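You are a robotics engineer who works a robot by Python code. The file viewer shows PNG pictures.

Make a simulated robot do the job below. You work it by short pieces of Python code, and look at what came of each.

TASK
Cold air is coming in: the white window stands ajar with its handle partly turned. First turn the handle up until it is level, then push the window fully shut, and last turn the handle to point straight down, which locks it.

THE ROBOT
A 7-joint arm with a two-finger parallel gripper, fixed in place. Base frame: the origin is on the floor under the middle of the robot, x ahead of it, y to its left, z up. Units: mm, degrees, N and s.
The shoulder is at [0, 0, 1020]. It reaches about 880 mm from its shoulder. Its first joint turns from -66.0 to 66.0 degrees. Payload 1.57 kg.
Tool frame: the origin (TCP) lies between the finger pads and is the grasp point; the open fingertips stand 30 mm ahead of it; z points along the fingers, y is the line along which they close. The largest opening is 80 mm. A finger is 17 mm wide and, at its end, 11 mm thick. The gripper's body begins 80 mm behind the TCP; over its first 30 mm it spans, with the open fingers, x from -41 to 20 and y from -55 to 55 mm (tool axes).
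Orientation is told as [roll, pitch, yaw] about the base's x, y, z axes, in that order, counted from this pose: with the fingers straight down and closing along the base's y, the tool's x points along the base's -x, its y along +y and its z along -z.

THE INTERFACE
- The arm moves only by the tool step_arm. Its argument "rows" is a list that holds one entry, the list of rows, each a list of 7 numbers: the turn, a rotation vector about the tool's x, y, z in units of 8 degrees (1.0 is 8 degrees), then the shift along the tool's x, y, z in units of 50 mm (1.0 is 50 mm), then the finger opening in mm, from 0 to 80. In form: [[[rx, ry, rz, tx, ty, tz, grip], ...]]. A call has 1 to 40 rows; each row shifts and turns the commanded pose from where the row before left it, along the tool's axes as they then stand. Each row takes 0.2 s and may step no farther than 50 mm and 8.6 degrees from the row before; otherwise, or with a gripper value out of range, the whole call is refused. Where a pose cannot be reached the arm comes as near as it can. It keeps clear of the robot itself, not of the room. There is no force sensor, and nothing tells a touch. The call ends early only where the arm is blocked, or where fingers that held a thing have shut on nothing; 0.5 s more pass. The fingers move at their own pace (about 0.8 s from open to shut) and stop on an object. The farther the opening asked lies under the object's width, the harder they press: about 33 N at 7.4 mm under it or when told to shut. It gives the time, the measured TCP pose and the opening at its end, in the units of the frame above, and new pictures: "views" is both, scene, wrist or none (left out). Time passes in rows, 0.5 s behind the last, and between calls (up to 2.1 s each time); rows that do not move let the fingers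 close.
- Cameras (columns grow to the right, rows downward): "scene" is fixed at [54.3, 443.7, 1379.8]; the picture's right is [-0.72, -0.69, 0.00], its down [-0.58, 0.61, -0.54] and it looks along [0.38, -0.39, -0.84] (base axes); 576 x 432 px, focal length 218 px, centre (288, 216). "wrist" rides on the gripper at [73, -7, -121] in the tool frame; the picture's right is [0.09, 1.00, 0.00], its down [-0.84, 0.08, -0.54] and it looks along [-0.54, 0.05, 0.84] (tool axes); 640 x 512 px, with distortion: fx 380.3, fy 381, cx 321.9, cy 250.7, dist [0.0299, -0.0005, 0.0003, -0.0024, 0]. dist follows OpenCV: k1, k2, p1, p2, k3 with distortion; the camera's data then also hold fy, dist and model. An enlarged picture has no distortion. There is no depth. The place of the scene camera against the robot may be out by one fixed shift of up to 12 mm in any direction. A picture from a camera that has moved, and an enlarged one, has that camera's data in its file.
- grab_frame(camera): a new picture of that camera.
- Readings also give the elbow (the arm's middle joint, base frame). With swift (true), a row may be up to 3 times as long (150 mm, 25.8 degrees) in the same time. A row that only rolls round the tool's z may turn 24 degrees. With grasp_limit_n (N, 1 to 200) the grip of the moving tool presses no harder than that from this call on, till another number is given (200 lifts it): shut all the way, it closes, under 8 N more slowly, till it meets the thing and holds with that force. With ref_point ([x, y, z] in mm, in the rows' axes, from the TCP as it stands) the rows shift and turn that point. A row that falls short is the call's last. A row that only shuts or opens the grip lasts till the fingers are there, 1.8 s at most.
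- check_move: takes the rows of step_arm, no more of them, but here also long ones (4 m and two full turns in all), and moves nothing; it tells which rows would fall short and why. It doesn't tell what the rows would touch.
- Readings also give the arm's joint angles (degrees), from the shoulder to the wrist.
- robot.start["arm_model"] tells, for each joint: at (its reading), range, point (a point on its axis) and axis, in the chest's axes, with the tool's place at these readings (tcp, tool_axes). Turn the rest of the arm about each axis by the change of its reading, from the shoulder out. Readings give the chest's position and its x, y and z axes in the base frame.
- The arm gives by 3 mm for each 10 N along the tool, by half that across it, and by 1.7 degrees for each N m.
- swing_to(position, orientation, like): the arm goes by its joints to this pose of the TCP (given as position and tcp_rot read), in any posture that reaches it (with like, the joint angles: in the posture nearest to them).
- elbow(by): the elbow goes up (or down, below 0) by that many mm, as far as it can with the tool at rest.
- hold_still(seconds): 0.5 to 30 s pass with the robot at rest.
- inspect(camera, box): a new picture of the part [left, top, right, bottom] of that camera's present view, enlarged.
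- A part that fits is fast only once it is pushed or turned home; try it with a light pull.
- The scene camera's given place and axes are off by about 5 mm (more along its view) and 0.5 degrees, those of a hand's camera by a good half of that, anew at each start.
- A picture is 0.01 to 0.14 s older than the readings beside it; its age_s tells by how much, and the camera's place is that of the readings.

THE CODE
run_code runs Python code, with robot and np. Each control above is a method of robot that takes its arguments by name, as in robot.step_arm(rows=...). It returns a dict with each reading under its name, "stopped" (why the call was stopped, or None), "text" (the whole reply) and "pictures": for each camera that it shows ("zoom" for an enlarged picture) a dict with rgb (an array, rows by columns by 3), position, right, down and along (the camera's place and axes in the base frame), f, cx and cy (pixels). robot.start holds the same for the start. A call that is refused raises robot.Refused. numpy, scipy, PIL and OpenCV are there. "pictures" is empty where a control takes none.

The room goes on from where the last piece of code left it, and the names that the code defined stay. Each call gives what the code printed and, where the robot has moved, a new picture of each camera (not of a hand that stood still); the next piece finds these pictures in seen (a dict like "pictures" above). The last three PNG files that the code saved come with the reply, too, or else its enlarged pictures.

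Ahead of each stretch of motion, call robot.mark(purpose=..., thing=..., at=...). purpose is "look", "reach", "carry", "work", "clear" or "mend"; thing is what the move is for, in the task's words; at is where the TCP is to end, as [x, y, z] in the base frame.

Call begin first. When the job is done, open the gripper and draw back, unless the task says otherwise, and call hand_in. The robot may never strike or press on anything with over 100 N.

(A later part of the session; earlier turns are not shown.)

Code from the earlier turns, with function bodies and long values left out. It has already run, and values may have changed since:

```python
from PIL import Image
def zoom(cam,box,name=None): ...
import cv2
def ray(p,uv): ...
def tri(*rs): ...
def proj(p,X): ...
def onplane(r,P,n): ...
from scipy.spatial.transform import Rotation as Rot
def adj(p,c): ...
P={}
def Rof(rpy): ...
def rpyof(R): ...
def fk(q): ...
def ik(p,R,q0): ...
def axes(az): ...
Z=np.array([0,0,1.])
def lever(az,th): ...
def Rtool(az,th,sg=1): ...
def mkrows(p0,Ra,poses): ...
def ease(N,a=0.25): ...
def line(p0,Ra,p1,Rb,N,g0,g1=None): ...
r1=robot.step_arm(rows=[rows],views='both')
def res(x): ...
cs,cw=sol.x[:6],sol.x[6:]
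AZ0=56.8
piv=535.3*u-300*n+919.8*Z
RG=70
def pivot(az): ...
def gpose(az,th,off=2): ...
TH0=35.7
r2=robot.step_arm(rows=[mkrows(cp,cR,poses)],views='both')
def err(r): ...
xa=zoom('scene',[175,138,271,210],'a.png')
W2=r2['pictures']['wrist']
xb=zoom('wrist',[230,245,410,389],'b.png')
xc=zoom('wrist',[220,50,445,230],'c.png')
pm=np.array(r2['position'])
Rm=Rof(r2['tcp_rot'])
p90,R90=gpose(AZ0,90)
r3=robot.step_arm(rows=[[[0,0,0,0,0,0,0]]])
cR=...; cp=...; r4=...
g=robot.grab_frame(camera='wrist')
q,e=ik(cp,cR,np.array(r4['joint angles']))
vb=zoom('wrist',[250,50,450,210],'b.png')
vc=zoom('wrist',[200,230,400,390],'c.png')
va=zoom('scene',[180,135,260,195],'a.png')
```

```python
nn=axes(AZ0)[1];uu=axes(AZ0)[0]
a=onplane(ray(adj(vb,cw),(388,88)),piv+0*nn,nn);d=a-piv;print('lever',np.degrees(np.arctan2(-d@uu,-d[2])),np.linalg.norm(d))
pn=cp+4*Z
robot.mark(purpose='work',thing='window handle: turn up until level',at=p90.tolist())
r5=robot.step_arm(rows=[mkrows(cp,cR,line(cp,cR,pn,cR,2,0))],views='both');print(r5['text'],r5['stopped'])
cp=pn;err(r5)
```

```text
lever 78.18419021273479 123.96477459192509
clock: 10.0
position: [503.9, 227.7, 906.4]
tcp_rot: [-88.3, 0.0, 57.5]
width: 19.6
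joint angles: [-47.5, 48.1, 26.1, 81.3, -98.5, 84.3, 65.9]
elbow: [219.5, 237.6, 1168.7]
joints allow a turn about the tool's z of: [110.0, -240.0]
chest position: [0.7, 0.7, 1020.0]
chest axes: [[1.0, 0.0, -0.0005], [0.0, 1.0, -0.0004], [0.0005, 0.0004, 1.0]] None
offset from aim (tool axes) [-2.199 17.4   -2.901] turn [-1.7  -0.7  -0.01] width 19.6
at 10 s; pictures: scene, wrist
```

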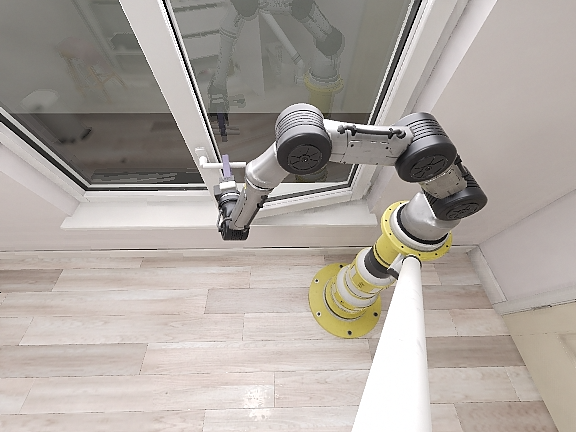

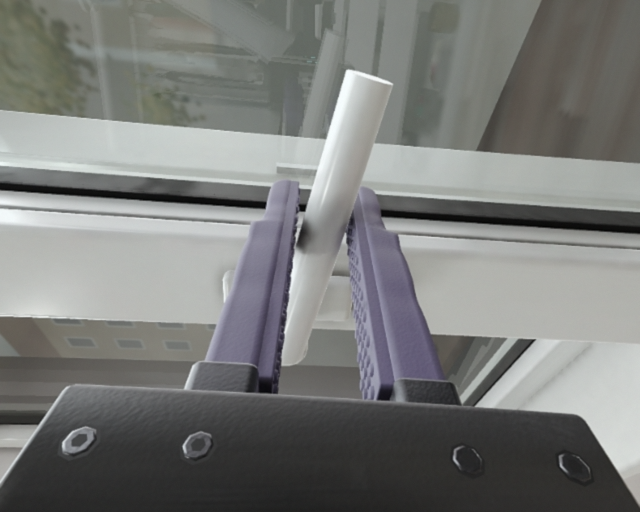

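```python
for r in (r1,r2,r3,r4,r5): print({k:v for k,v in r.items() if k not in('pictures','text','chest axes')})
for rows in ([[0,0,0,0,0,0,0]],[[0,0,0,0,-0.3,0,0]],[[0,0,0,0,-1,0,0]]):
    c=robot.check_move(rows=[rows]);print({k:v for k,v in c.items() if k!='pictures'})
print('neck',onplane(ray(adj(vc,cw),(275,385)),piv,nn),piv)
for uv in [(163,226),(471,218)]:
    print(onplane(ray(adj(va,cs),uv),piv+3*nn,nn))
print(proj(adj(va,cs),r4['position']), proj(adj(va,cs),np.array(r4['position'])+Rof(r4['tcp_rot'])@[0,-20,30]))
ua=zoom('scene',[180,135,260,195],'a.png')
ub=zoom('scene',[180,95,380,245],'b.png')
uc=zoom('wrist',[150,130,450,370],'c.png')
```

```text
{'stopped': None, 'clock': 3.7, 'position': [442.2, 305.9, 854.7], 'tcp_rot': [-90.2, -60.0, 56.9], 'width': 80.2, 'joint angles': [-58.8, 57.8, 29.0, 66.3, -88.0, 91.1, 123.2], 'elbow': [177.3, 290.8, 1099.1], "joints allow a turn about the tool's z of": [50.0, -300.0], 'chest position': [0.2, 0.3, 1020.0]}
{'stopped': None, 'clock': 6.0, 'position': [520.5, 249.8, 862.4], 'tcp_rot': [-89.7, -54.3, 56.4], 'width': 42.8, 'joint angles': [-47.8, 56.5, 28.8, 67.4, -97.9, 85.7, 117.1], 'elbow': [230.0, 252.4, 1108.7], "joints allow a turn about the tool's z of": [60.0, -290.0], 'chest position': [0.2, 0.3, 1020.0]}
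{'stopped': None, 'clock': 6.5, 'position': [520.5, 249.9, 862.4], 'tcp_rot': [-89.7, -54.4, 56.4], 'width': 16.6, 'joint angles': [-47.8, 56.5, 28.8, 67.3, -97.8, 85.7, 117.2], 'elbow': [230.0, 252.4, 1108.7], "joints allow a turn about the tool's z of": [60.0, -290.0], 'chest position': [0.2, 0.3, 1020.0]}
{'stopped': None, 'clock': 9.3, 'position': [504.7, 227.6, 905.4], 'tcp_rot': [-88.5, -1.0, 57.6], 'width': 19.7, 'joint angles': [-47.5, 48.4, 26.2, 81.0, -98.6, 84.5, 67.0], 'elbow': [218.7, 241.0, 1165.7], "joints allow a turn about the tool's z of": [110.0, -240.0], 'chest position': [0.7, 0.7, 1020.0]}
{'stopped': None, 'clock': 10.0, 'position': [503.9, 227.7, 906.4], 'tcp_rot': [-88.3, 0.0, 57.5], 'width': 19.6, 'joint angles': [-47.5, 48.1, 26.1, 81.3, -98.5, 84.3, 65.9], 'elbow': [219.5, 237.6, 1168.7], "joints allow a turn about the tool's z of": [110.0, -240.0], 'chest position': [0.7, 0.7, 1020.0]}
{'stopped': None, 'text': 'every row is in reach', 'every row is in reach': ''}
{'stopped': None, 'text': 'every row is in reach', 'every row is in reach': ''}
{'stopped': None, 'text': 'every row is in reach', 'every row is in reach': ''}
neck [545.105 281.716 916.485] [545.127 281.75  919.8  ]
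[542.976 283.942 922.097]
[477.053 183.202 901.138]
[343.899 231.884] [327.56  146.394]
at 10 s; pictures: scene, wrist, a.png, b.png, c.png
```

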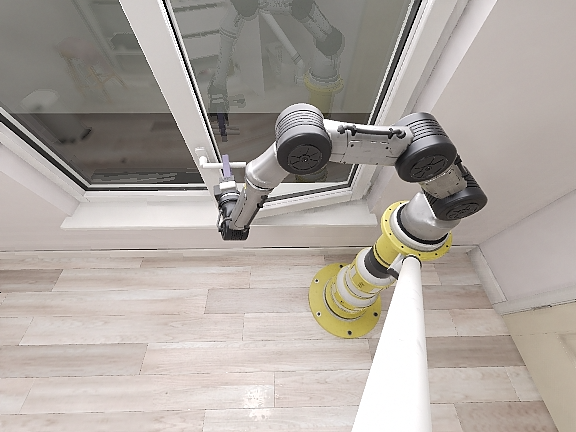

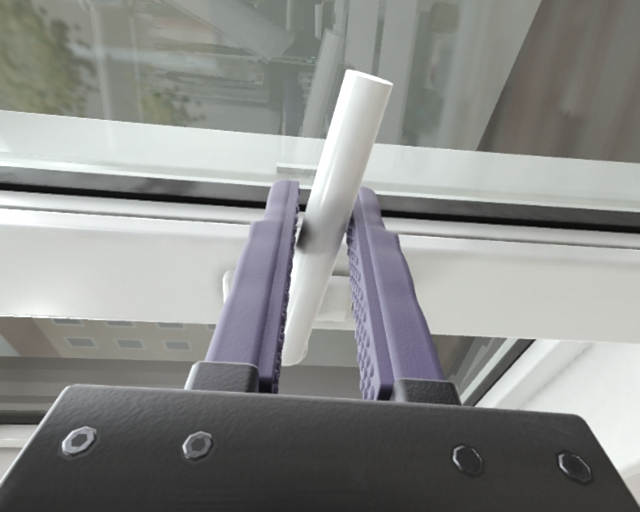

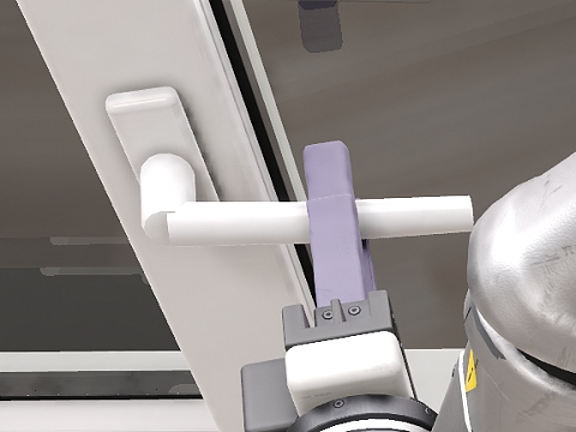

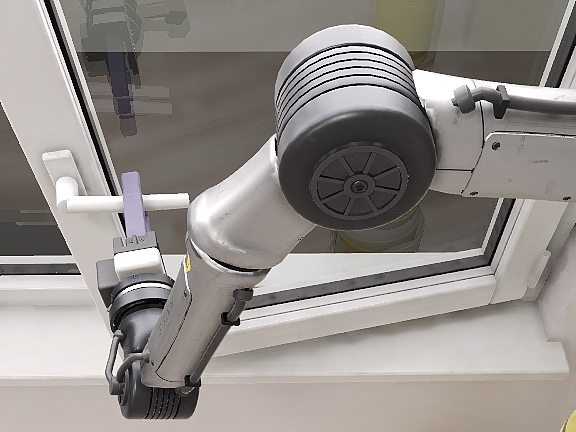

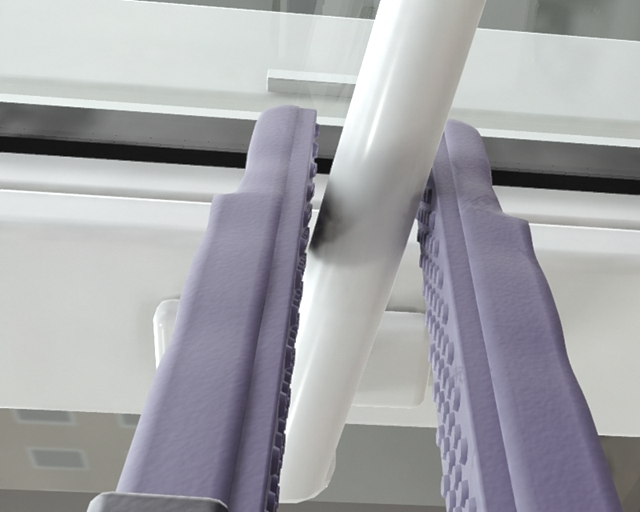

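```python
pn=cp+6*Z+1.0*uu
r6=robot.step_arm(rows=[mkrows(cp,cR,line(cp,cR,pn,cR,3,0))],views='both');print(r6['text'],r6['stopped'])
cp=pn;err(r6)
ua=zoom('scene',[180,135,260,195],'a.png')
```

```text
clock: 11.0
position: [504.1, 226.2, 912.6]
tcp_rot: [-88.1, 0.2, 57.2]
width: 18.3
joint angles: [-47.5, 47.4, 26.0, 81.7, -98.1, 84.2, 65.2]
elbow: [216.0, 236.0, 1171.7]
joints allow a turn about the tool's z of: [110.0, -240.0]
chest position: [0.7, 0.6, 1020.0]
chest axes: [[1.0, 0.0, -0.0005], [0.0, 1.0, -0.0003], [0.0005, 0.0003, 1.0]] None
offset from aim (tool axes) [-0.053 17.2   -1.913] turn [-1.899 -0.397 -0.207] width 18.3
at 11 s; pictures: scene, wrist, a.png
```

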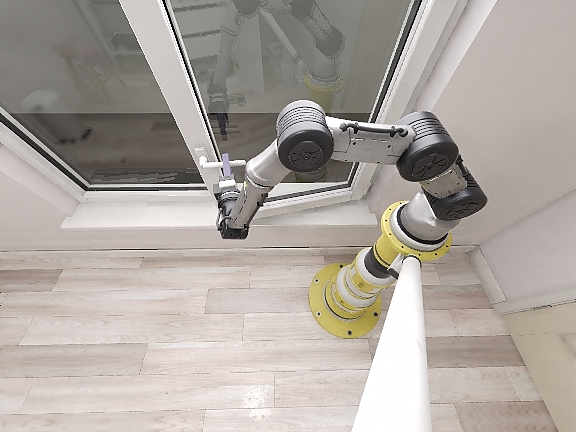

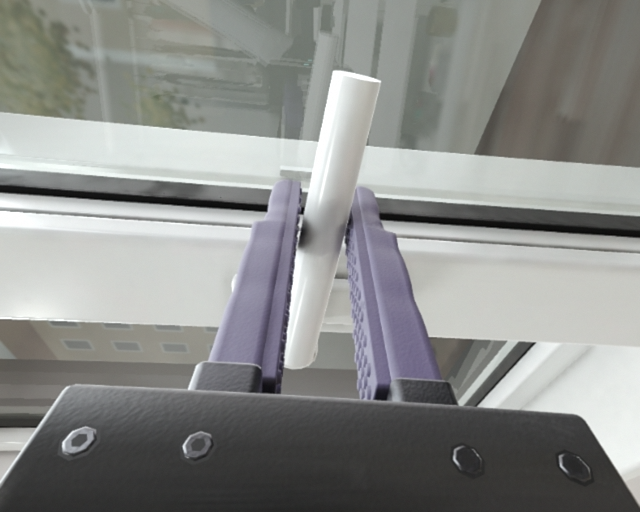

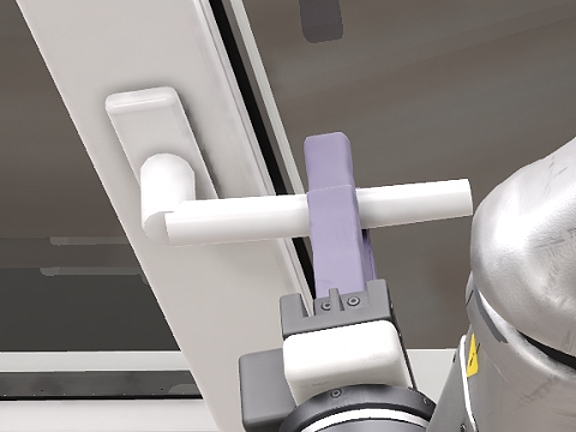

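```python
def lev_angle(p,tip_uv,neck_uv,az,pv):
    uu_,nn_=axes(az)
    a=onplane(ray(adj(p,cw),tip_uv),pv-1*nn_,nn_);b=onplane(ray(adj(p,cw),neck_uv),pv,nn_);d=a-b
    return np.degrees(np.arctan2(-d@uu_,-d[2])),np.linalg.norm(d),b
print(lev_angle(W2,(340,76),(308,360),AZ0,piv))
th,_,_=o=lev_angle(r6['pictures']['wrist'],(357,76),(301,358),AZ0,piv+2*nn);print(o)
dz=float(np.clip(RG*np.radians(90-th),5,7.5));print(dz)
pn=cp+dz*Z
r7=robot.step_arm(rows=[mkrows(cp,cR,line(cp,cR,pn,cR,3,0))],views='both');print(r7['text'],r7['stopped'])
cp=pn;err(r7)
ua=zoom('scene',[180,135,260,195],'a.png')
ub=zoom('wrist',[120,60,520,380],'b.png')
```

```text
(np.float64(35.823610111166786), np.float64(123.58521875177163), array([544.538, 280.85 , 919.974]))
(np.float64(86.35862226344206), np.float64(124.97882404435936), array([544.8  , 284.903, 915.379]))
5.0
clock: 12.3
position: [503.1, 226.8, 919.2]
tcp_rot: [-87.7, 0.8, 57.4]
width: 16.8
joint angles: [-47.5, 46.1, 25.9, 82.6, -97.9, 83.6, 64.2]
elbow: [212.6, 235.9, 1176.4]
joints allow a turn about the tool's z of: [110.0, -230.0]
chest position: [0.4, 0.4, 1020.0]
chest axes: [[1.0, 0.0, -0.0002], [0.0, 1.0, -0.0001], [0.0002, 0.0001, 1.0]]
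stopped in row 3: the arm was blocked; the commanded pose is now the measured one stopped in row 3: the arm was blocked; the commanded pose is now the measured one
offset from aim (tool axes) [-0.008 15.6   -3.078] turn [-2.296 -0.584 -0.812] width 16.8
at 12 s; pictures: scene, wrist, a.png, b.png
```

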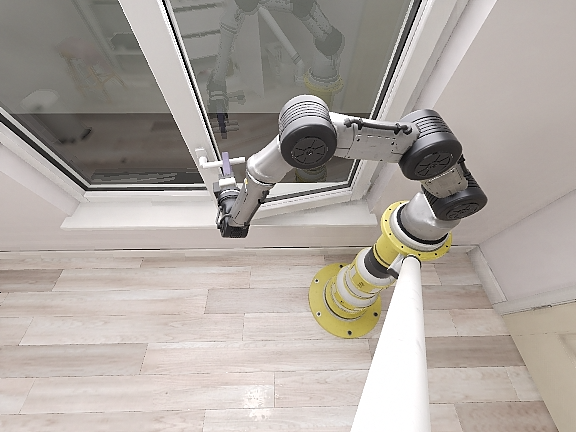

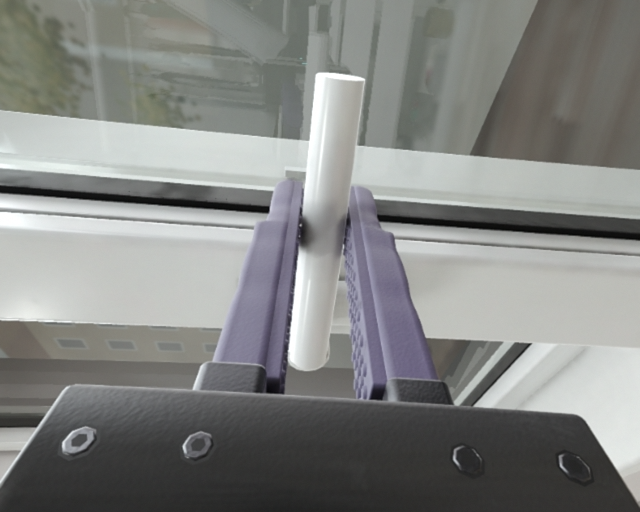

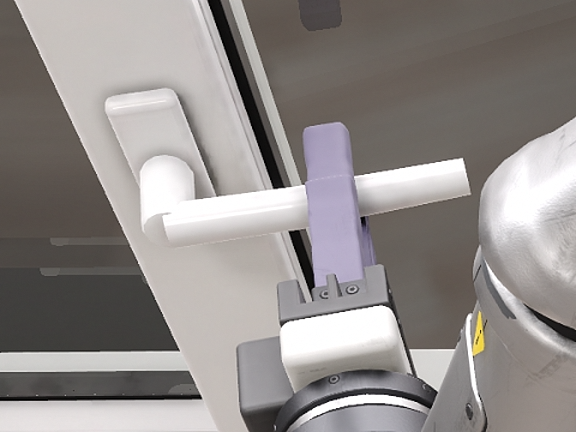

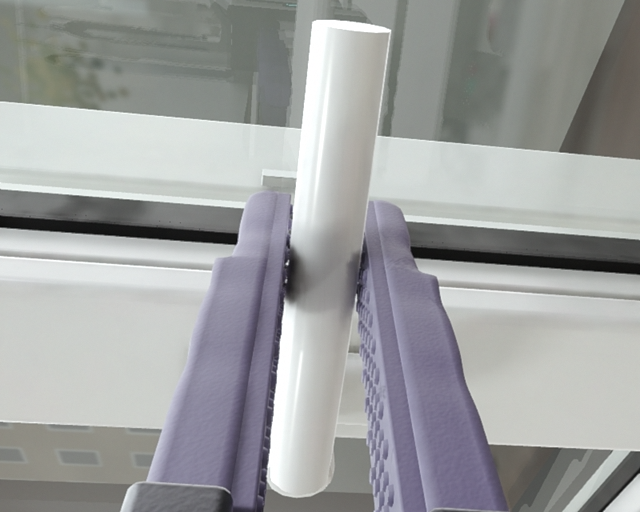

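```python
cp=np.array(r7['position']);cR=Rof(r7['tcp_rot'])
print(lev_angle(ub,(351,26),(300,478),AZ0,piv+3*nn))
for e in [((0,421),(639,452)),((0,256),(639,297))]:
    a,b=[onplane(ray(adj(ub,cw),uv),piv-47*nn,nn) for uv in e];d=a-b;print('stile lean',np.degrees(np.arctan2(d@uu,d[2])),a@uu,b@uu)
a,b=[onplane(ray(adj(ua,cs),uv),piv+4*nn,nn) for uv in [(163,228),(467,177)]];print(a,b)
print('neck now',tri(ray(adj(ua,cs),(162,228)),ray(adj(ub,cw),(300,478))))
X=onplane(ray(adj(ua,cs),(106,106)),P['rosTL'],Z);print('sash moved',(X-P['rosTL'])@nn,(X-P['rosTL'])@uu)
print((cp-piv)@uu,(cp-piv)@nn)
ta=zoom('scene',[300,120,428,216],'a.png')
tb=zoom('scene',[340,0,500,120],'b.png')
```

```text
(np.float64(90.82732641367808), np.float64(124.47709553313754), array([543.088, 284.113, 917.378]))
stile lean -0.04957792814991056 568.7551080819389 568.9768520007734
stile lean 0.6025818734679687 496.0364633794246 493.8039163650337
[542.008 284.29  922.107] [474.973 181.848 924.692]
neck now (array([546.055, 284.079, 917.76 ]), [1.1, 1.1])
sash moved 3.9832120496322307 -0.6490290969086076
-68.99233931305349 5.077930986813136
at 12 s; pictures: a.png, b.png
```

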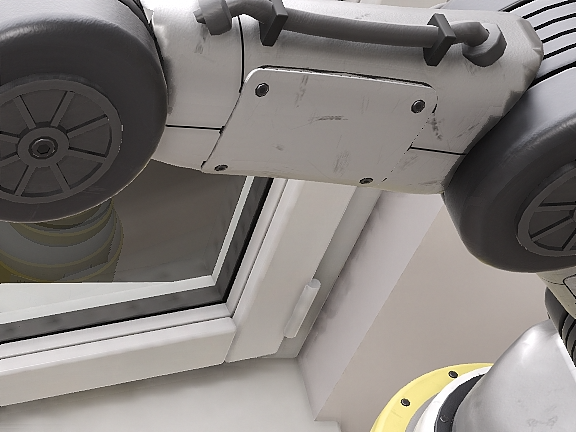

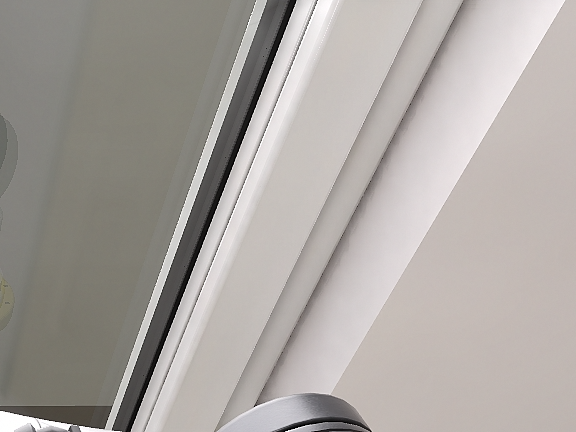

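```python
AZ1=AZ0+np.degrees(3/575)
pa,Ra=gpose(AZ1,90);dp0=Ra.T@(cp-pa);rv0=Rot.from_matrix(Ra.T@cR).as_rotvec();print(dp0,np.degrees(rv0))
def cpose(az,k):
    p,R=gpose(az,90);return p+R@dp0,R@Rot.from_rotvec(rv0*(1-k)).as_matrix()
poses=[(*cpose(AZ1+(45-AZ1)*t,t),0) for t in ease(14,0.35)]
robot.mark(purpose='work',thing='window: push fully shut',at=poses[-1][0].tolist())
r8=robot.step_arm(rows=[mkrows(cp,cR,poses)],views='both');print(r8['text'],r8['stopped'])
cp,cR=poses[-1][:2];err(r8)
ta=zoom('scene',[185,100,281,172],'a.png')
tb=zoom('scene',[170,100,400,272],'b.png')
```

```text
[-1.294  0.6   -0.073] [-2.298 -0.285 -0.806]
clock: 15.4
position: [603.9, 157.5, 917.5]
tcp_rot: [-89.6, 0.1, 44.7]
width: 16.5
joint angles: [-35.1, 58.9, 18.0, 64.7, -97.3, 83.7, 51.7]
elbow: [283.7, 198.9, 1127.7]
joints allow a turn about the tool's z of: [120.0, -220.0]
chest position: [0.3, 0.3, 1020.0]
chest axes: [[1.0, 0.0, -0.0001], [0.0, 1.0, -0.0001], [0.0001, 0.0001, 1.0]] None
offset from aim (tool axes) [1.728 1.7   0.698] turn [-0.4    0.3   -0.099] width 16.5
at 15 s; pictures: scene, wrist, a.png, b.png
```

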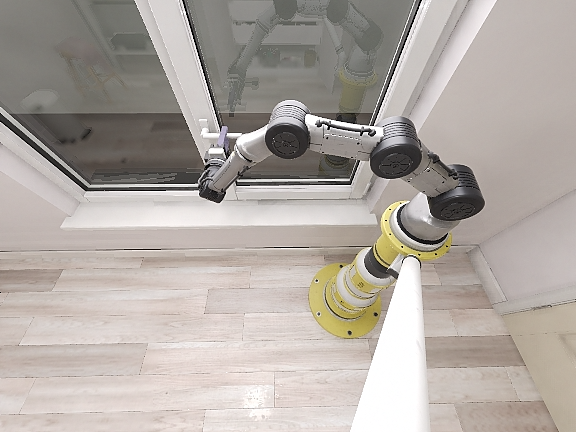

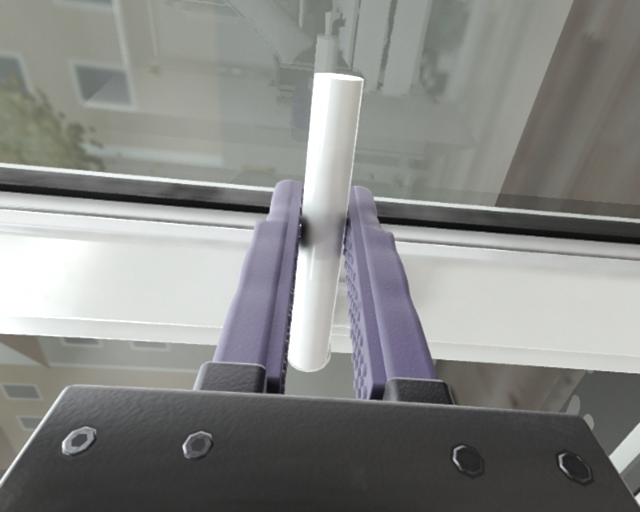

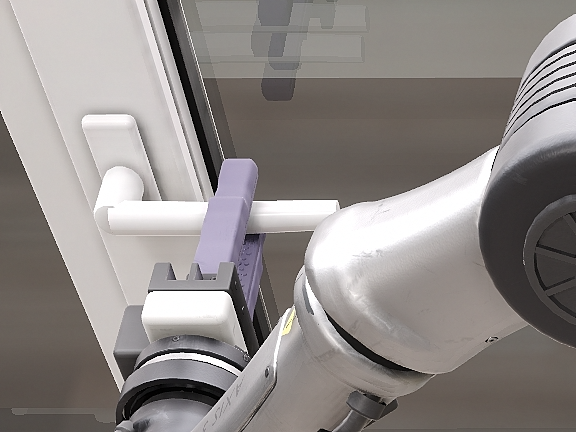

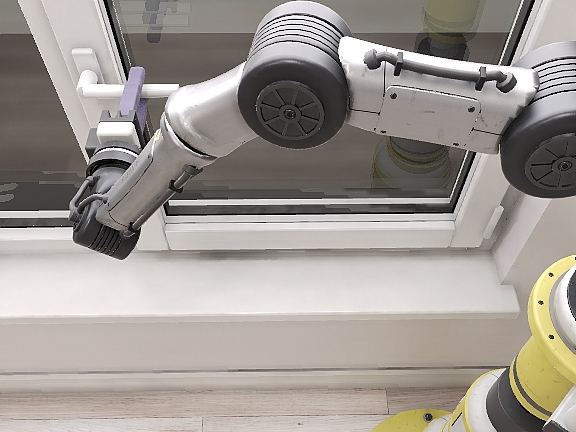

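```python
sa=zoom('scene',[215,160,311,232],'a.png')
sb=zoom('scene',[295,160,391,232],'b.png')
sc=zoom('wrist',[400,250,640,442],'c.png')
```

```text
at 15 s; pictures: a.png, b.png, c.png
```

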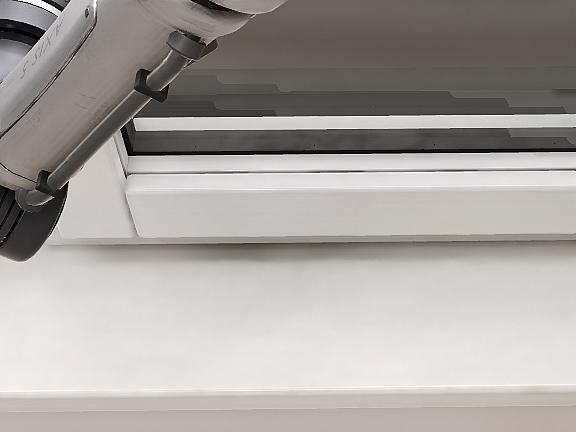

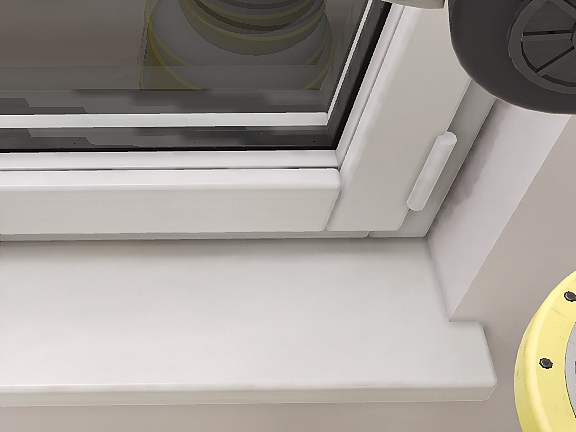

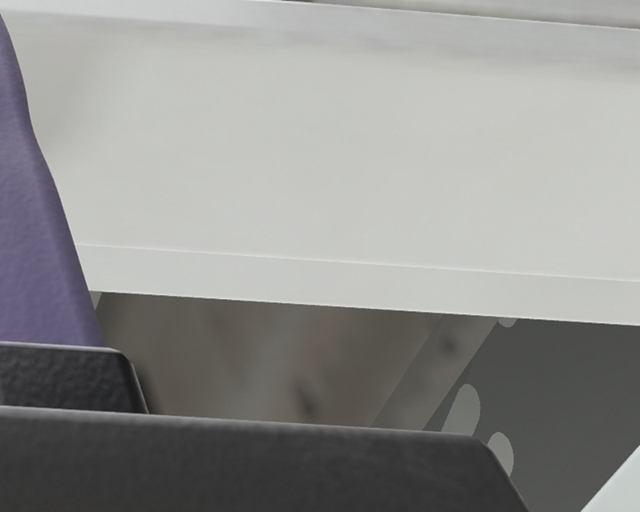

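```python
a=onplane(ray(adj(sa,cs),(129,156)),P['gask'],Z);b=onplane(ray(adj(sb,cs),(336,150)),P['gask'],Z);print('sash az',np.degrees(np.arctan2(*(a-b)[1::-1])))
a=onplane(ray(adj(sa,cs),(0,393)),[0,0,500],Z);b=onplane(ray(adj(sb,cs),(480,381)),[0,0,500],Z);print('sill az',np.degrees(np.arctan2(*(a-b)[1::-1])))
u45,n45=axes(45)
pn=cp-5*n45
robot.mark(purpose='work',thing='window: push fully shut',at=pn.tolist())
r9=robot.step_arm(rows=[mkrows(cp,cR,line(cp,cR,pn,cR,2,0))],views='both');print(r9['text'],r9['stopped'])
cp=pn;err(r9);print('went in',(np.array(r8['position'])-r9['position'])@n45)
ta2=zoom('scene',[185,100,281,172],'a.png')
sa2=zoom('scene',[215,160,311,232],'b.png')
sc2=zoom('wrist',[400,250,640,442],'c.png')
```

```text
sash az 44.98899128735458
sill az 45.07241434095144
clock: 15.9
position: [603.9, 157.5, 917.5]
tcp_rot: [-89.6, 0.1, 44.7]
width: 16.5
joint angles: [-35.1, 58.9, 18.0, 64.7, -97.3, 83.7, 51.7]
elbow: [283.7, 198.9, 1127.7]
joints allow a turn about the tool's z of: [120.0, -220.0]
chest position: [0.1, 0.5, 1020.0]
chest axes: [[1.0, 0.0, 0.0001], [0.0, 1.0, -0.0002], [-0.0001, 0.0002, 1.0]] None
offset from aim (tool axes) [ 1.728  1.7   -4.302] turn [-0.4    0.3   -0.099] width 16.5
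went in 0.0
at 16 s; pictures: scene, wrist, a.png, b.png, c.png
```

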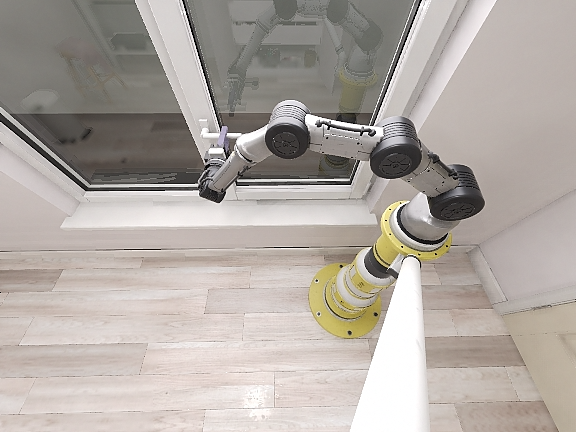

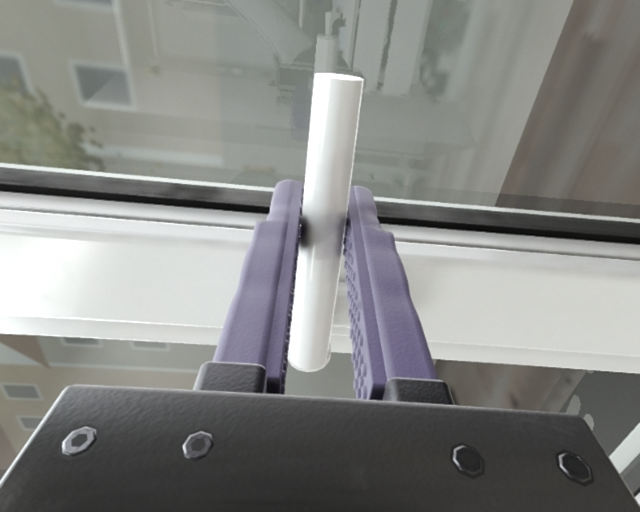

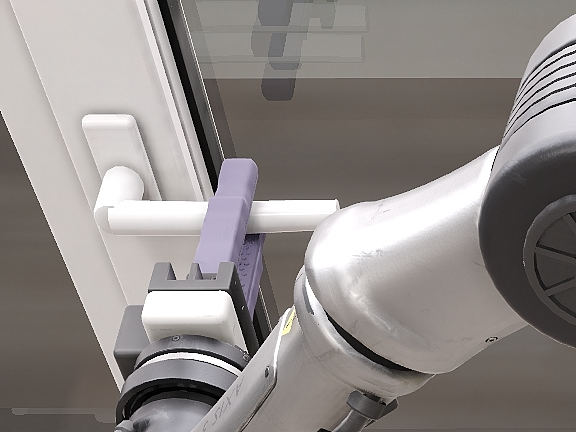

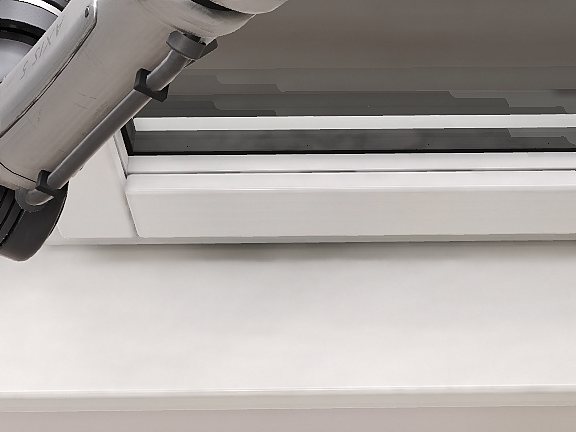

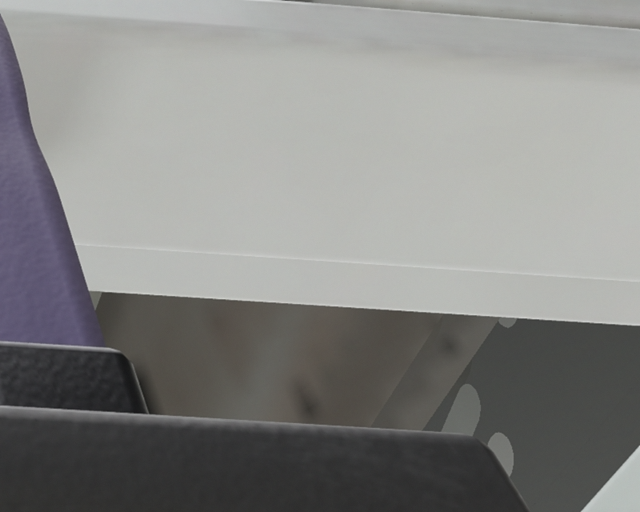

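```python
RG2=69.5
pc=np.array(r9['position'])+RG2*u45+0.5*u45;pc[2]=918.5   # pivot axis at the TCP's depth
def tang(th): return lever(45,th-90)
def dpose(th,ff,pre):
    t=tang(th);d=ff*(6.5*t+9*t[2]*Z)
    return pc+RG2*lever(45,th)+d-pre*n45,Rtool(45,th)
def state(r):
    d=np.array(r['position'])-pc
    print('angle by place',round(np.degrees(np.arctan2(-d@u45,-d[2])),1),'radius',round(np.hypot(d@u45,d[2]),1),'depth',round(d@n45,1),'chest',r['chest position'])
print(tang(90),tang(0))
full=[(*dpose(90-90*t,min(1,(i+1)/3)*0.8,4),0) for i,t in enumerate(ease(18))]
print(robot.check_move(rows=[mkrows(cp,cR,full)])['text'])
poses=[(*dpose(90-55*t,min(1,(i+1)/3)*0.8,4),0) for i,t in enumerate(ease(13))]
robot.mark(purpose='work',thing='window handle: turn straight down to lock',at=dpose(0,0,0)[0].tolist())
r10=robot.step_arm(rows=[mkrows(cp,cR,poses)],views='both');print(r10['text'],r10['stopped'])
cp,cR=poses[-1][:2];err(r10);state(r10)
ta=zoom('scene',[180,100,276,172],'a.png')
```

```text
[-0. -0. -1.] [ 0.707  0.707 -0.   ]
every row is in reach
clock: 17.5
position: [604.5, 159.5, 906.7]
tcp_rot: [-92.0, -15.1, 44.3]
width: 18.1
joint angles: [-35.2, 61.5, 19.4, 60.5, -98.0, 86.1, 66.9]
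elbow: [284.8, 199.7, 1110.0]
joints allow a turn about the tool's z of: [110.0, -240.0]
chest position: [0.4, 0.4, 1020.0]
chest axes: [[1.0, 0.0, -0.0002], [0.0, 1.0, -0.0001], [0.0002, 0.0001, 1.0]]
stopped in row 6: the arm was blocked; the commanded pose is now the measured one stopped in row 6: the arm was blocked; the commanded pose is now the measured one
offset from aim (tool axes) [-24.121 -56.635  -4.99 ] turn [  2.329  -0.112 -39.906] width 18.1
angle by place 80.2 radius 69.2 depth 1.0 chest [0.4, 0.4, 1020.0]
at 17 s; pictures: scene, wrist, a.png
```

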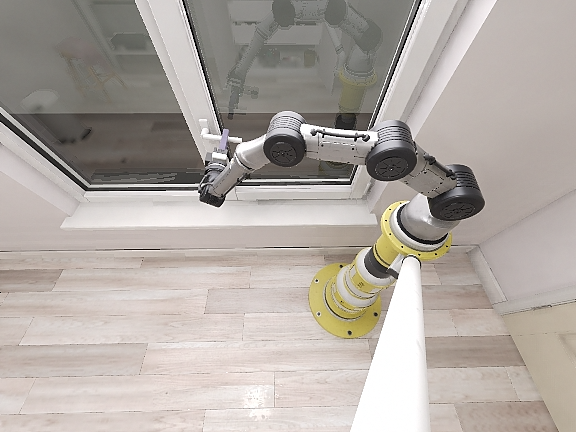

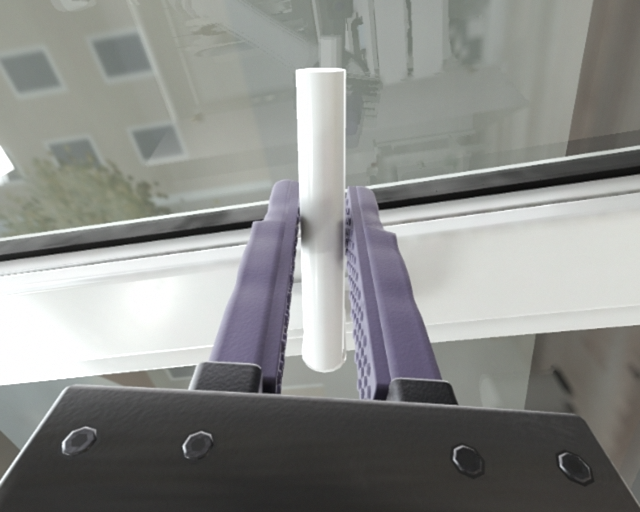

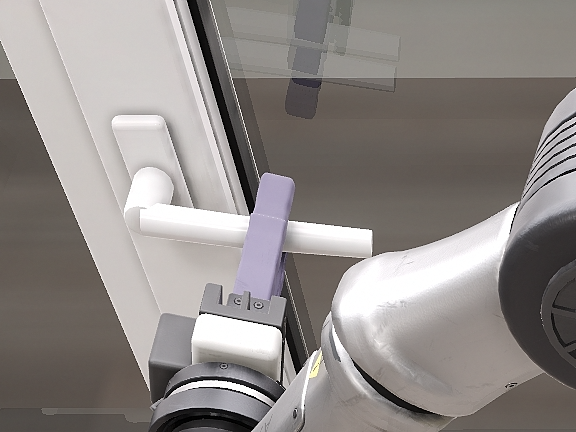

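```python
cp=np.array(r10['position']);cR=Rof(r10['tcp_rot'])
W10=r10['pictures']['wrist']
print(lev_angle(W10,(321,70),(323,361),45,pc-2*n45),pc)
def dpose2(th,r,ff=0,pre=0,lean=0):
    t=tang(th);d=ff*(6.5*t+9*t[2]*Z)
    return pc+r*lever(45,th)+d-pre*n45,Rtool(45,th)@Rot.from_euler('y',lean,degrees=True).as_matrix()
for r in (95,102,108):
    for lean in (0,8):
        ps=[(*dpose2(80,r),0)]+[(*dpose2(80-80*t,r,0.5,3,lean*t),0) for t in ease(18)]
        q=np.array(r10['joint angles'])
        for pp,RR,_ in ps[::3]: q,e=ik(pp,RR,q)
        w=ps[-1][0]-221*ps[-1][1][:,2]
        print(r,lean,robot.check_move(rows=[mkrows(cp,cR,ps)])['text'],q.round(),round(e,1),round(np.linalg.norm(w-[0,0,1020])))
sa3=zoom('scene',[215,160,311,232],'a.png')
```

```text
(np.float64(80.90438727652219), np.float64(124.27555553509357), array([654.778, 205.549, 919.71 ])) [653.397 206.997 918.5  ]
95 0 every row is in reach [-36.  90.   9.  25. -95.  82. 124.] 0.0 650
95 8 every row is in reach [-36.  83.  12.  29. -89.  78. 124.] 0.0 642
102 0 every row is in reach [-36.  92.   8.  24. -95.  82. 124.] 0.0 652
102 8 every row is in reach [-36.  85.  11.  29. -89.  78. 124.] 0.0 643
108 0 every row is in reach [-36.  94.   7.  22. -95.  82. 124.] 0.0 654
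108 8 every row is in reach [-36.  86.  11.  28. -89.  78. 124.] 0.0 645
at 17 s; pictures: scene, wrist, a.png
```

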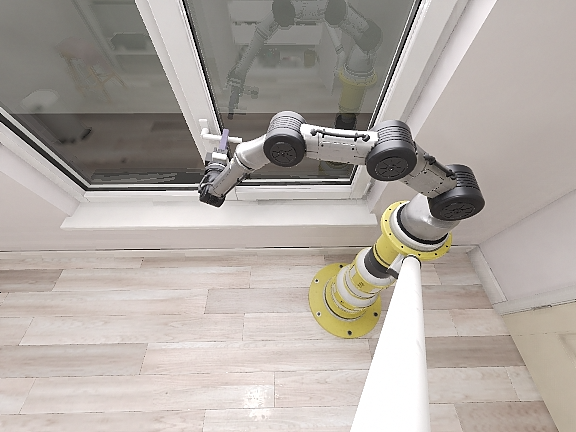

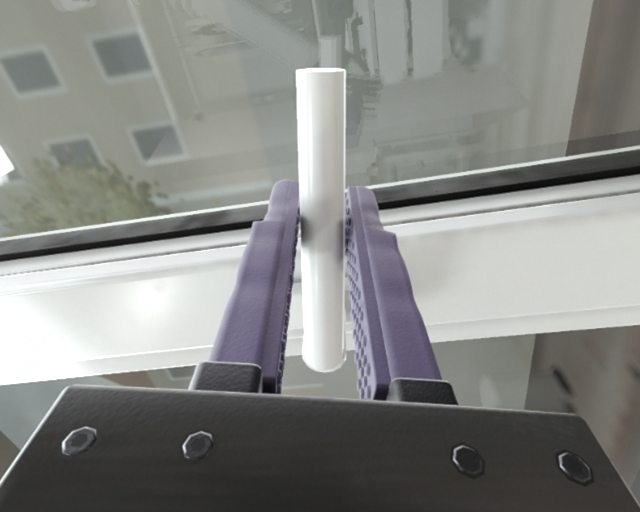

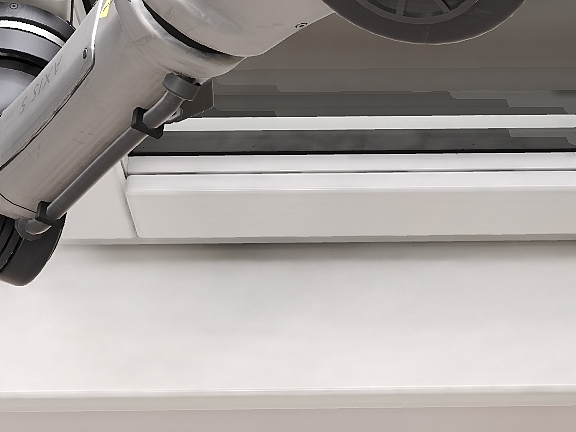

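```python
RG3=106
pn,Rn=dpose2(80.4,RG3)
poses=[(cp,cR,28)]+line(cp,cR,pn,Rn,4,28)+[(pn,Rn,28),(pn,Rn,0)]
robot.mark(purpose='mend',thing='window handle: grip nearer its end for leverage',at=pn.tolist())
r11=robot.step_arm(rows=[np.round(mkrows(cp,cR,poses),6).tolist()],views='both');print(r11['text'],r11['stopped'])
cp,cR=pn,Rn;err(r11);state(r11)
ta=zoom('scene',[180,100,276,172],'a.png')
```

```text
clock: 20.0
position: [581.3, 134.2, 901.5]
tcp_rot: [-89.9, -10.2, 45.1]
width: 16.6
joint angles: [-34.3, 54.8, 24.0, 69.7, -99.3, 84.4, 69.2]
elbow: [279.3, 187.2, 1133.9]
joints allow a turn about the tool's z of: [110.0, -240.0]
chest position: [0.4, 0.4, 1020.0]
chest axes: [[1.0, 0.0, -0.0002], [0.0, 1.0, -0.0001], [0.0002, 0.0001, 1.0]] None
offset from aim (tool axes) [-2.144 -0.325  0.495] turn [-0.117 -0.099  0.6  ] width 16.6
angle by place 80.6 radius 103.9 depth -0.5 chest [0.4, 0.4, 1020.0]
at 20 s; pictures: scene, wrist, a.png
```

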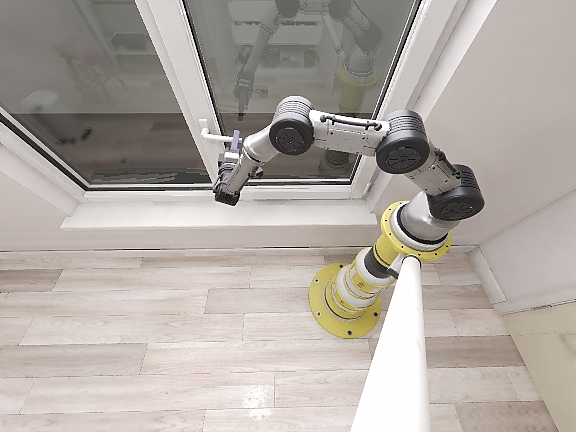

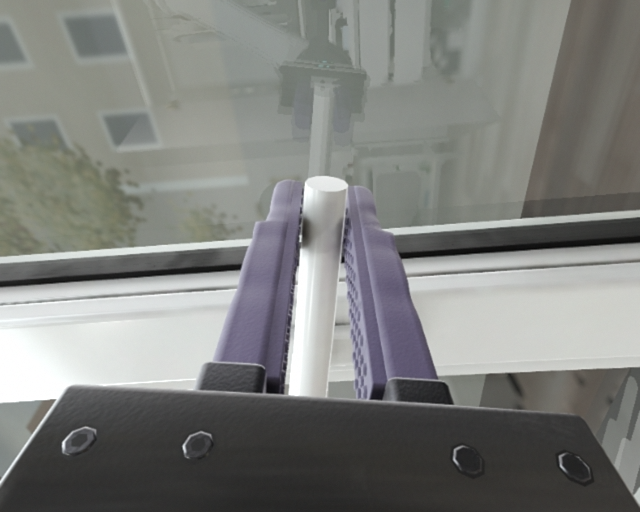

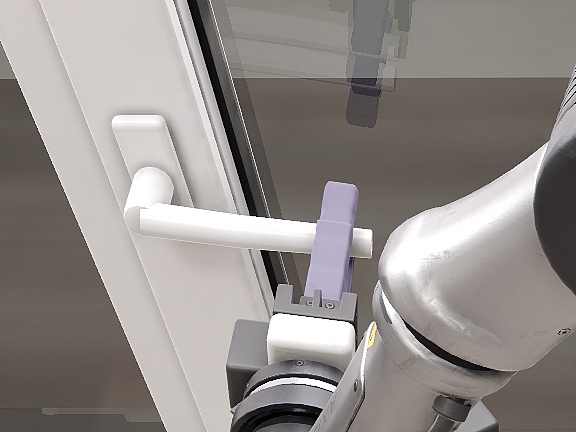

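```python
RG3=105
poses=[(*dpose2(80.4*(1-t),RG3,min(1,(i+1)/4)*0.5,3.5*min(1,(i+1)/2)),0) for i,t in enumerate(ease(26,0.2))]
robot.mark(purpose='work',thing='window handle: turn straight down to lock',at=dpose2(0,RG3)[0].tolist())
r12=robot.step_arm(rows=[mkrows(cp,cR,poses)],views='both');print(r12['text'],r12['stopped'])
cp,cR=poses[-1][:2];err(r12);state(r12)
if r12['stopped']: cp=np.array(r12['position']);cR=Rof(r12['tcp_rot'])
ta=zoom('scene',[180,100,276,172],'a.png')
```

```text
clock: 25.5
position: [651.9, 203.7, 815.7]
tcp_rot: [92.6, -89.4, -139.0]
width: 16.6
joint angles: [-36.0, 92.2, 9.0, 21.7, -94.1, 83.8, 123.6]
elbow: [290.8, 214.8, 946.4]
joints allow a turn about the tool's z of: [50.0, -290.0]
chest position: [-0.3, 0.1, 1020.0]
chest axes: [[1.0, 0.0, 0.0005], [0.0, 1.0, 0.0002], [-0.0005, -0.0002, 1.0]] None
offset from aim (tool axes) [-2.2   -6.641 -2.227] turn [ 1.4   -0.035  0.599] width 16.6
angle by place 1.9 radius 102.9 depth -1.3 chest [-0.3, 0.1, 1020.0]
at 26 s; pictures: scene, wrist, a.png
```

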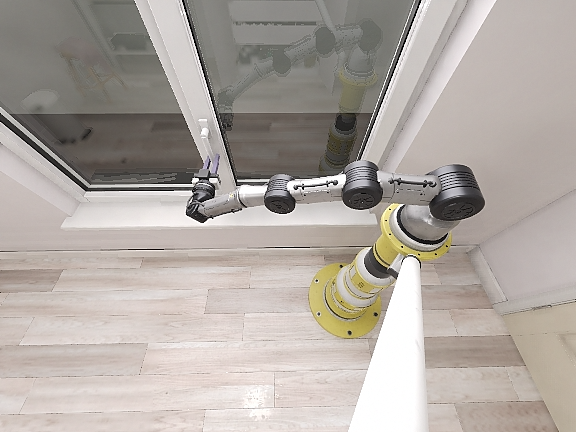

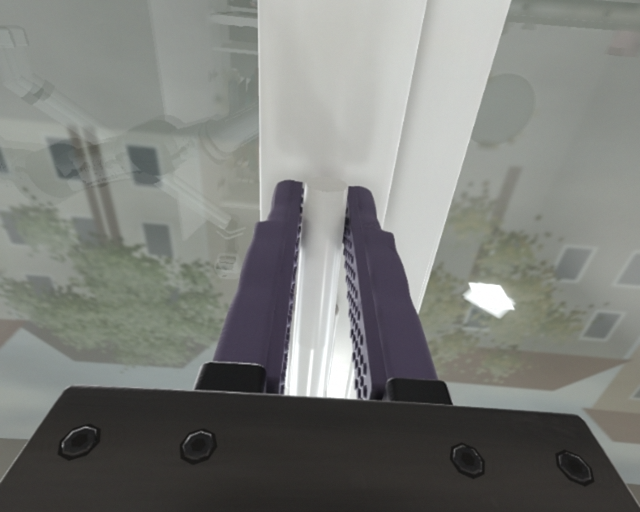

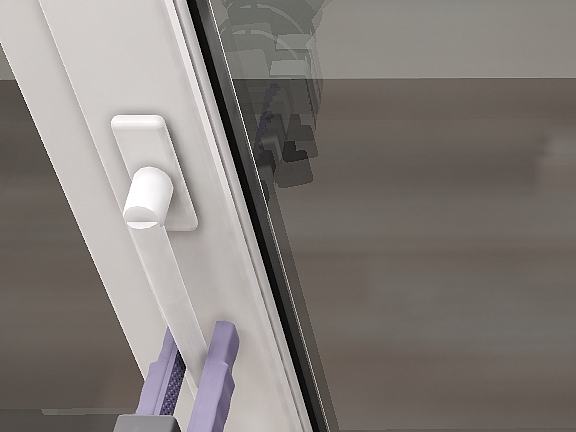

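```python
qa=zoom('scene',[185,115,249,163],None)
im=qa['rgb'].astype(float);Image.fromarray(np.clip((im-170)*3,0,255).astype('uint8')).save('a.png')
qb=zoom('wrist',[170,160,470,400],None)
im=qb['rgb'].astype(float);Image.fromarray(np.clip((im-140)*2.2,0,255).astype('uint8')).save('b.png')
W12=r12['pictures']['wrist']
for uv in [(258,0),(260,200),(427,0),(387,225)]:
    X=onplane(ray(adj(W12,cw),uv),pc-52*n45,n45);print((X-pc)@u45,X[2])
for uv in [(326,184),(308,395)]:
    X=onplane(ray(adj(W12,cw),uv),pc-2*n45,n45);print('lever',(X-pc)@u45,X[2])
for uv in [(142,217),(184,336),(128,226),(183,358),(160,226),(207,350)]:
    X=onplane(ray(adj(ta,cs),uv),pc-2*n45,n45);print('scene',(X-pc)@u45,X[2])
```

```text
-34.20063920028175 747.864131706916
-33.93660985644615 829.724385227422
28.276966684877898 742.3339424733189
30.781422846550843 837.2053576901158
lever -3.373238959515586 796.8367073817661
lever -1.7722590538029677 909.879644343137
scene -2.181584942995077 923.0961144392597
scene -0.34389848518289784 840.0393951869288
scene 7.151918554872708 917.414173959853
scene 5.264150619037362 822.8893136378799
scene -10.003301735455636 917.2847119681705
scene -10.805678296896916 829.058556987493
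at 26 s; pictures: a.png, b.png
```

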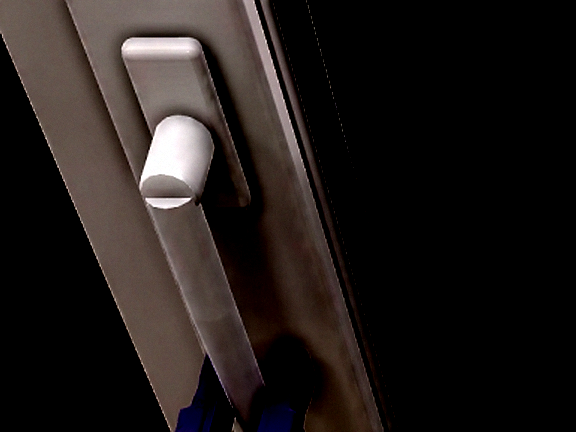

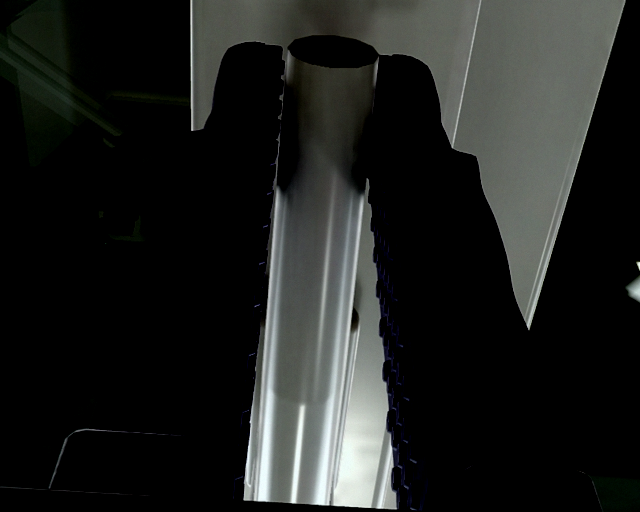

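```python
pm=np.array(r12['position'])
pn=pm+5*n45+1*u45-0.5*Z
robot.mark(purpose='work',thing='window: check the lock with a light pull',at=pn.tolist())
r13=robot.step_arm(rows=[mkrows(cp,cR,line(cp,cR,pn,cR,3,0))],views='both');print(r13['text'],r13['stopped'])
cp=pn;err(r13);state(r13)
tb=zoom('scene',[180,100,276,172],'a.png')
def shift(a,b,box):
    l,t,r_,bt=box
    f=lambda z:cv2.cvtColor(z['rgb'],cv2.COLOR_RGB2GRAY)[t:bt,l:r_].astype(np.float32)
    return cv2.phaseCorrelate(f(a),f(b),cv2.createHanningWindow((r_-l,bt-t),cv2.CV_32F))
print(shift(ta,tb,(90,90,220,250)))
```

```text
clock: 26.5
position: [652.2, 205.5, 817.1]
tcp_rot: [62.3, -89.3, -108.0]
width: 16.6
joint angles: [-36.1, 89.2, 11.6, 24.0, -94.5, 83.1, 125.6]
elbow: [290.9, 212.3, 961.3]
joints allow a turn about the tool's z of: [50.0, -300.0]
chest position: [0.4, 0.3, 1020.0]
chest axes: [[1.0, 0.0, -0.0002], [0.0, 1.0, 0.0], [0.0002, 0.0, 1.0]] None
offset from aim (tool axes) [-1.9    0.485  3.939] turn [0.7   0.322 0.622] width 16.6
angle by place 1.1 radius 101.4 depth -0.2 chest [0.4, 0.3, 1020.0]
((0.5483388340709041, 1.2016831739293679), 1.0031882604404732)
at 26 s; pictures: scene, wrist, a.png
```

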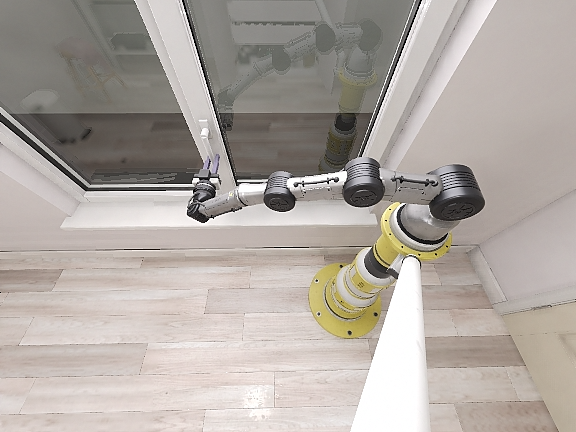

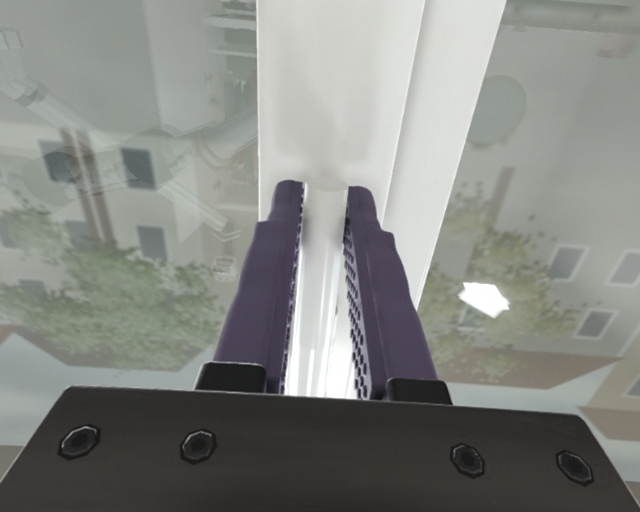

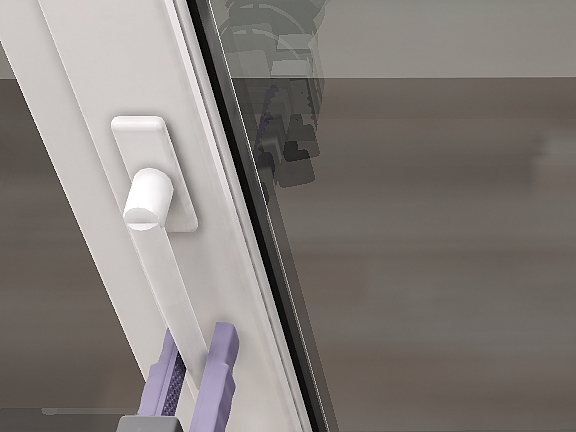

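```python
pn=cp+120*n45-10*u45+15*Z
poses=[(cp,cR,50)]+line(cp,cR,pn,cR,7,50,80)
rows=np.round(mkrows(cp,cR,poses),6).tolist()
robot.mark(purpose='clear',thing='window handle',at=pn.tolist())
r14=robot.step_arm(rows=[rows],views='both');print(r14['text'],r14['stopped'])
cp=pn;err(r14)
tc=zoom('scene',[180,100,276,172],'a.png')
print(shift(ta,tc,(90,90,220,250)))
qc=zoom('wrist',[170,60,490,316],None)
im=qc['rgb'].astype(float);Image.fromarray(np.clip((im-120)*1.9,0,255).astype('uint8')).save('b.png')
sd=zoom('scene',[190,110,390,260],'c.png')
```

```text
clock: 29.0
position: [560.0, 286.4, 833.6]
tcp_rot: [99.9, -88.7, -144.9]
width: 78.5
joint angles: [-47.6, 78.7, 19.8, 32.1, -88.5, 92.1, 131.9]
elbow: [241.9, 266.8, 998.6]
joints allow a turn about the tool's z of: [40.0, -300.0]
chest position: [0.2, 0.3, 1020.0]
chest axes: [[1.0, 0.0, 0.0], [0.0, 1.0, 0.0], [0.0, 0.0, 1.0]] None
offset from aim (tool axes) [-3.4    2.495  1.539] turn [ 0.    -0.224  1.281] width 78.5
((0.4930150479447093, 1.2532558977753467), 0.9624652747754697)
at 29 s; pictures: scene, wrist, a.png, b.png, c.png
```

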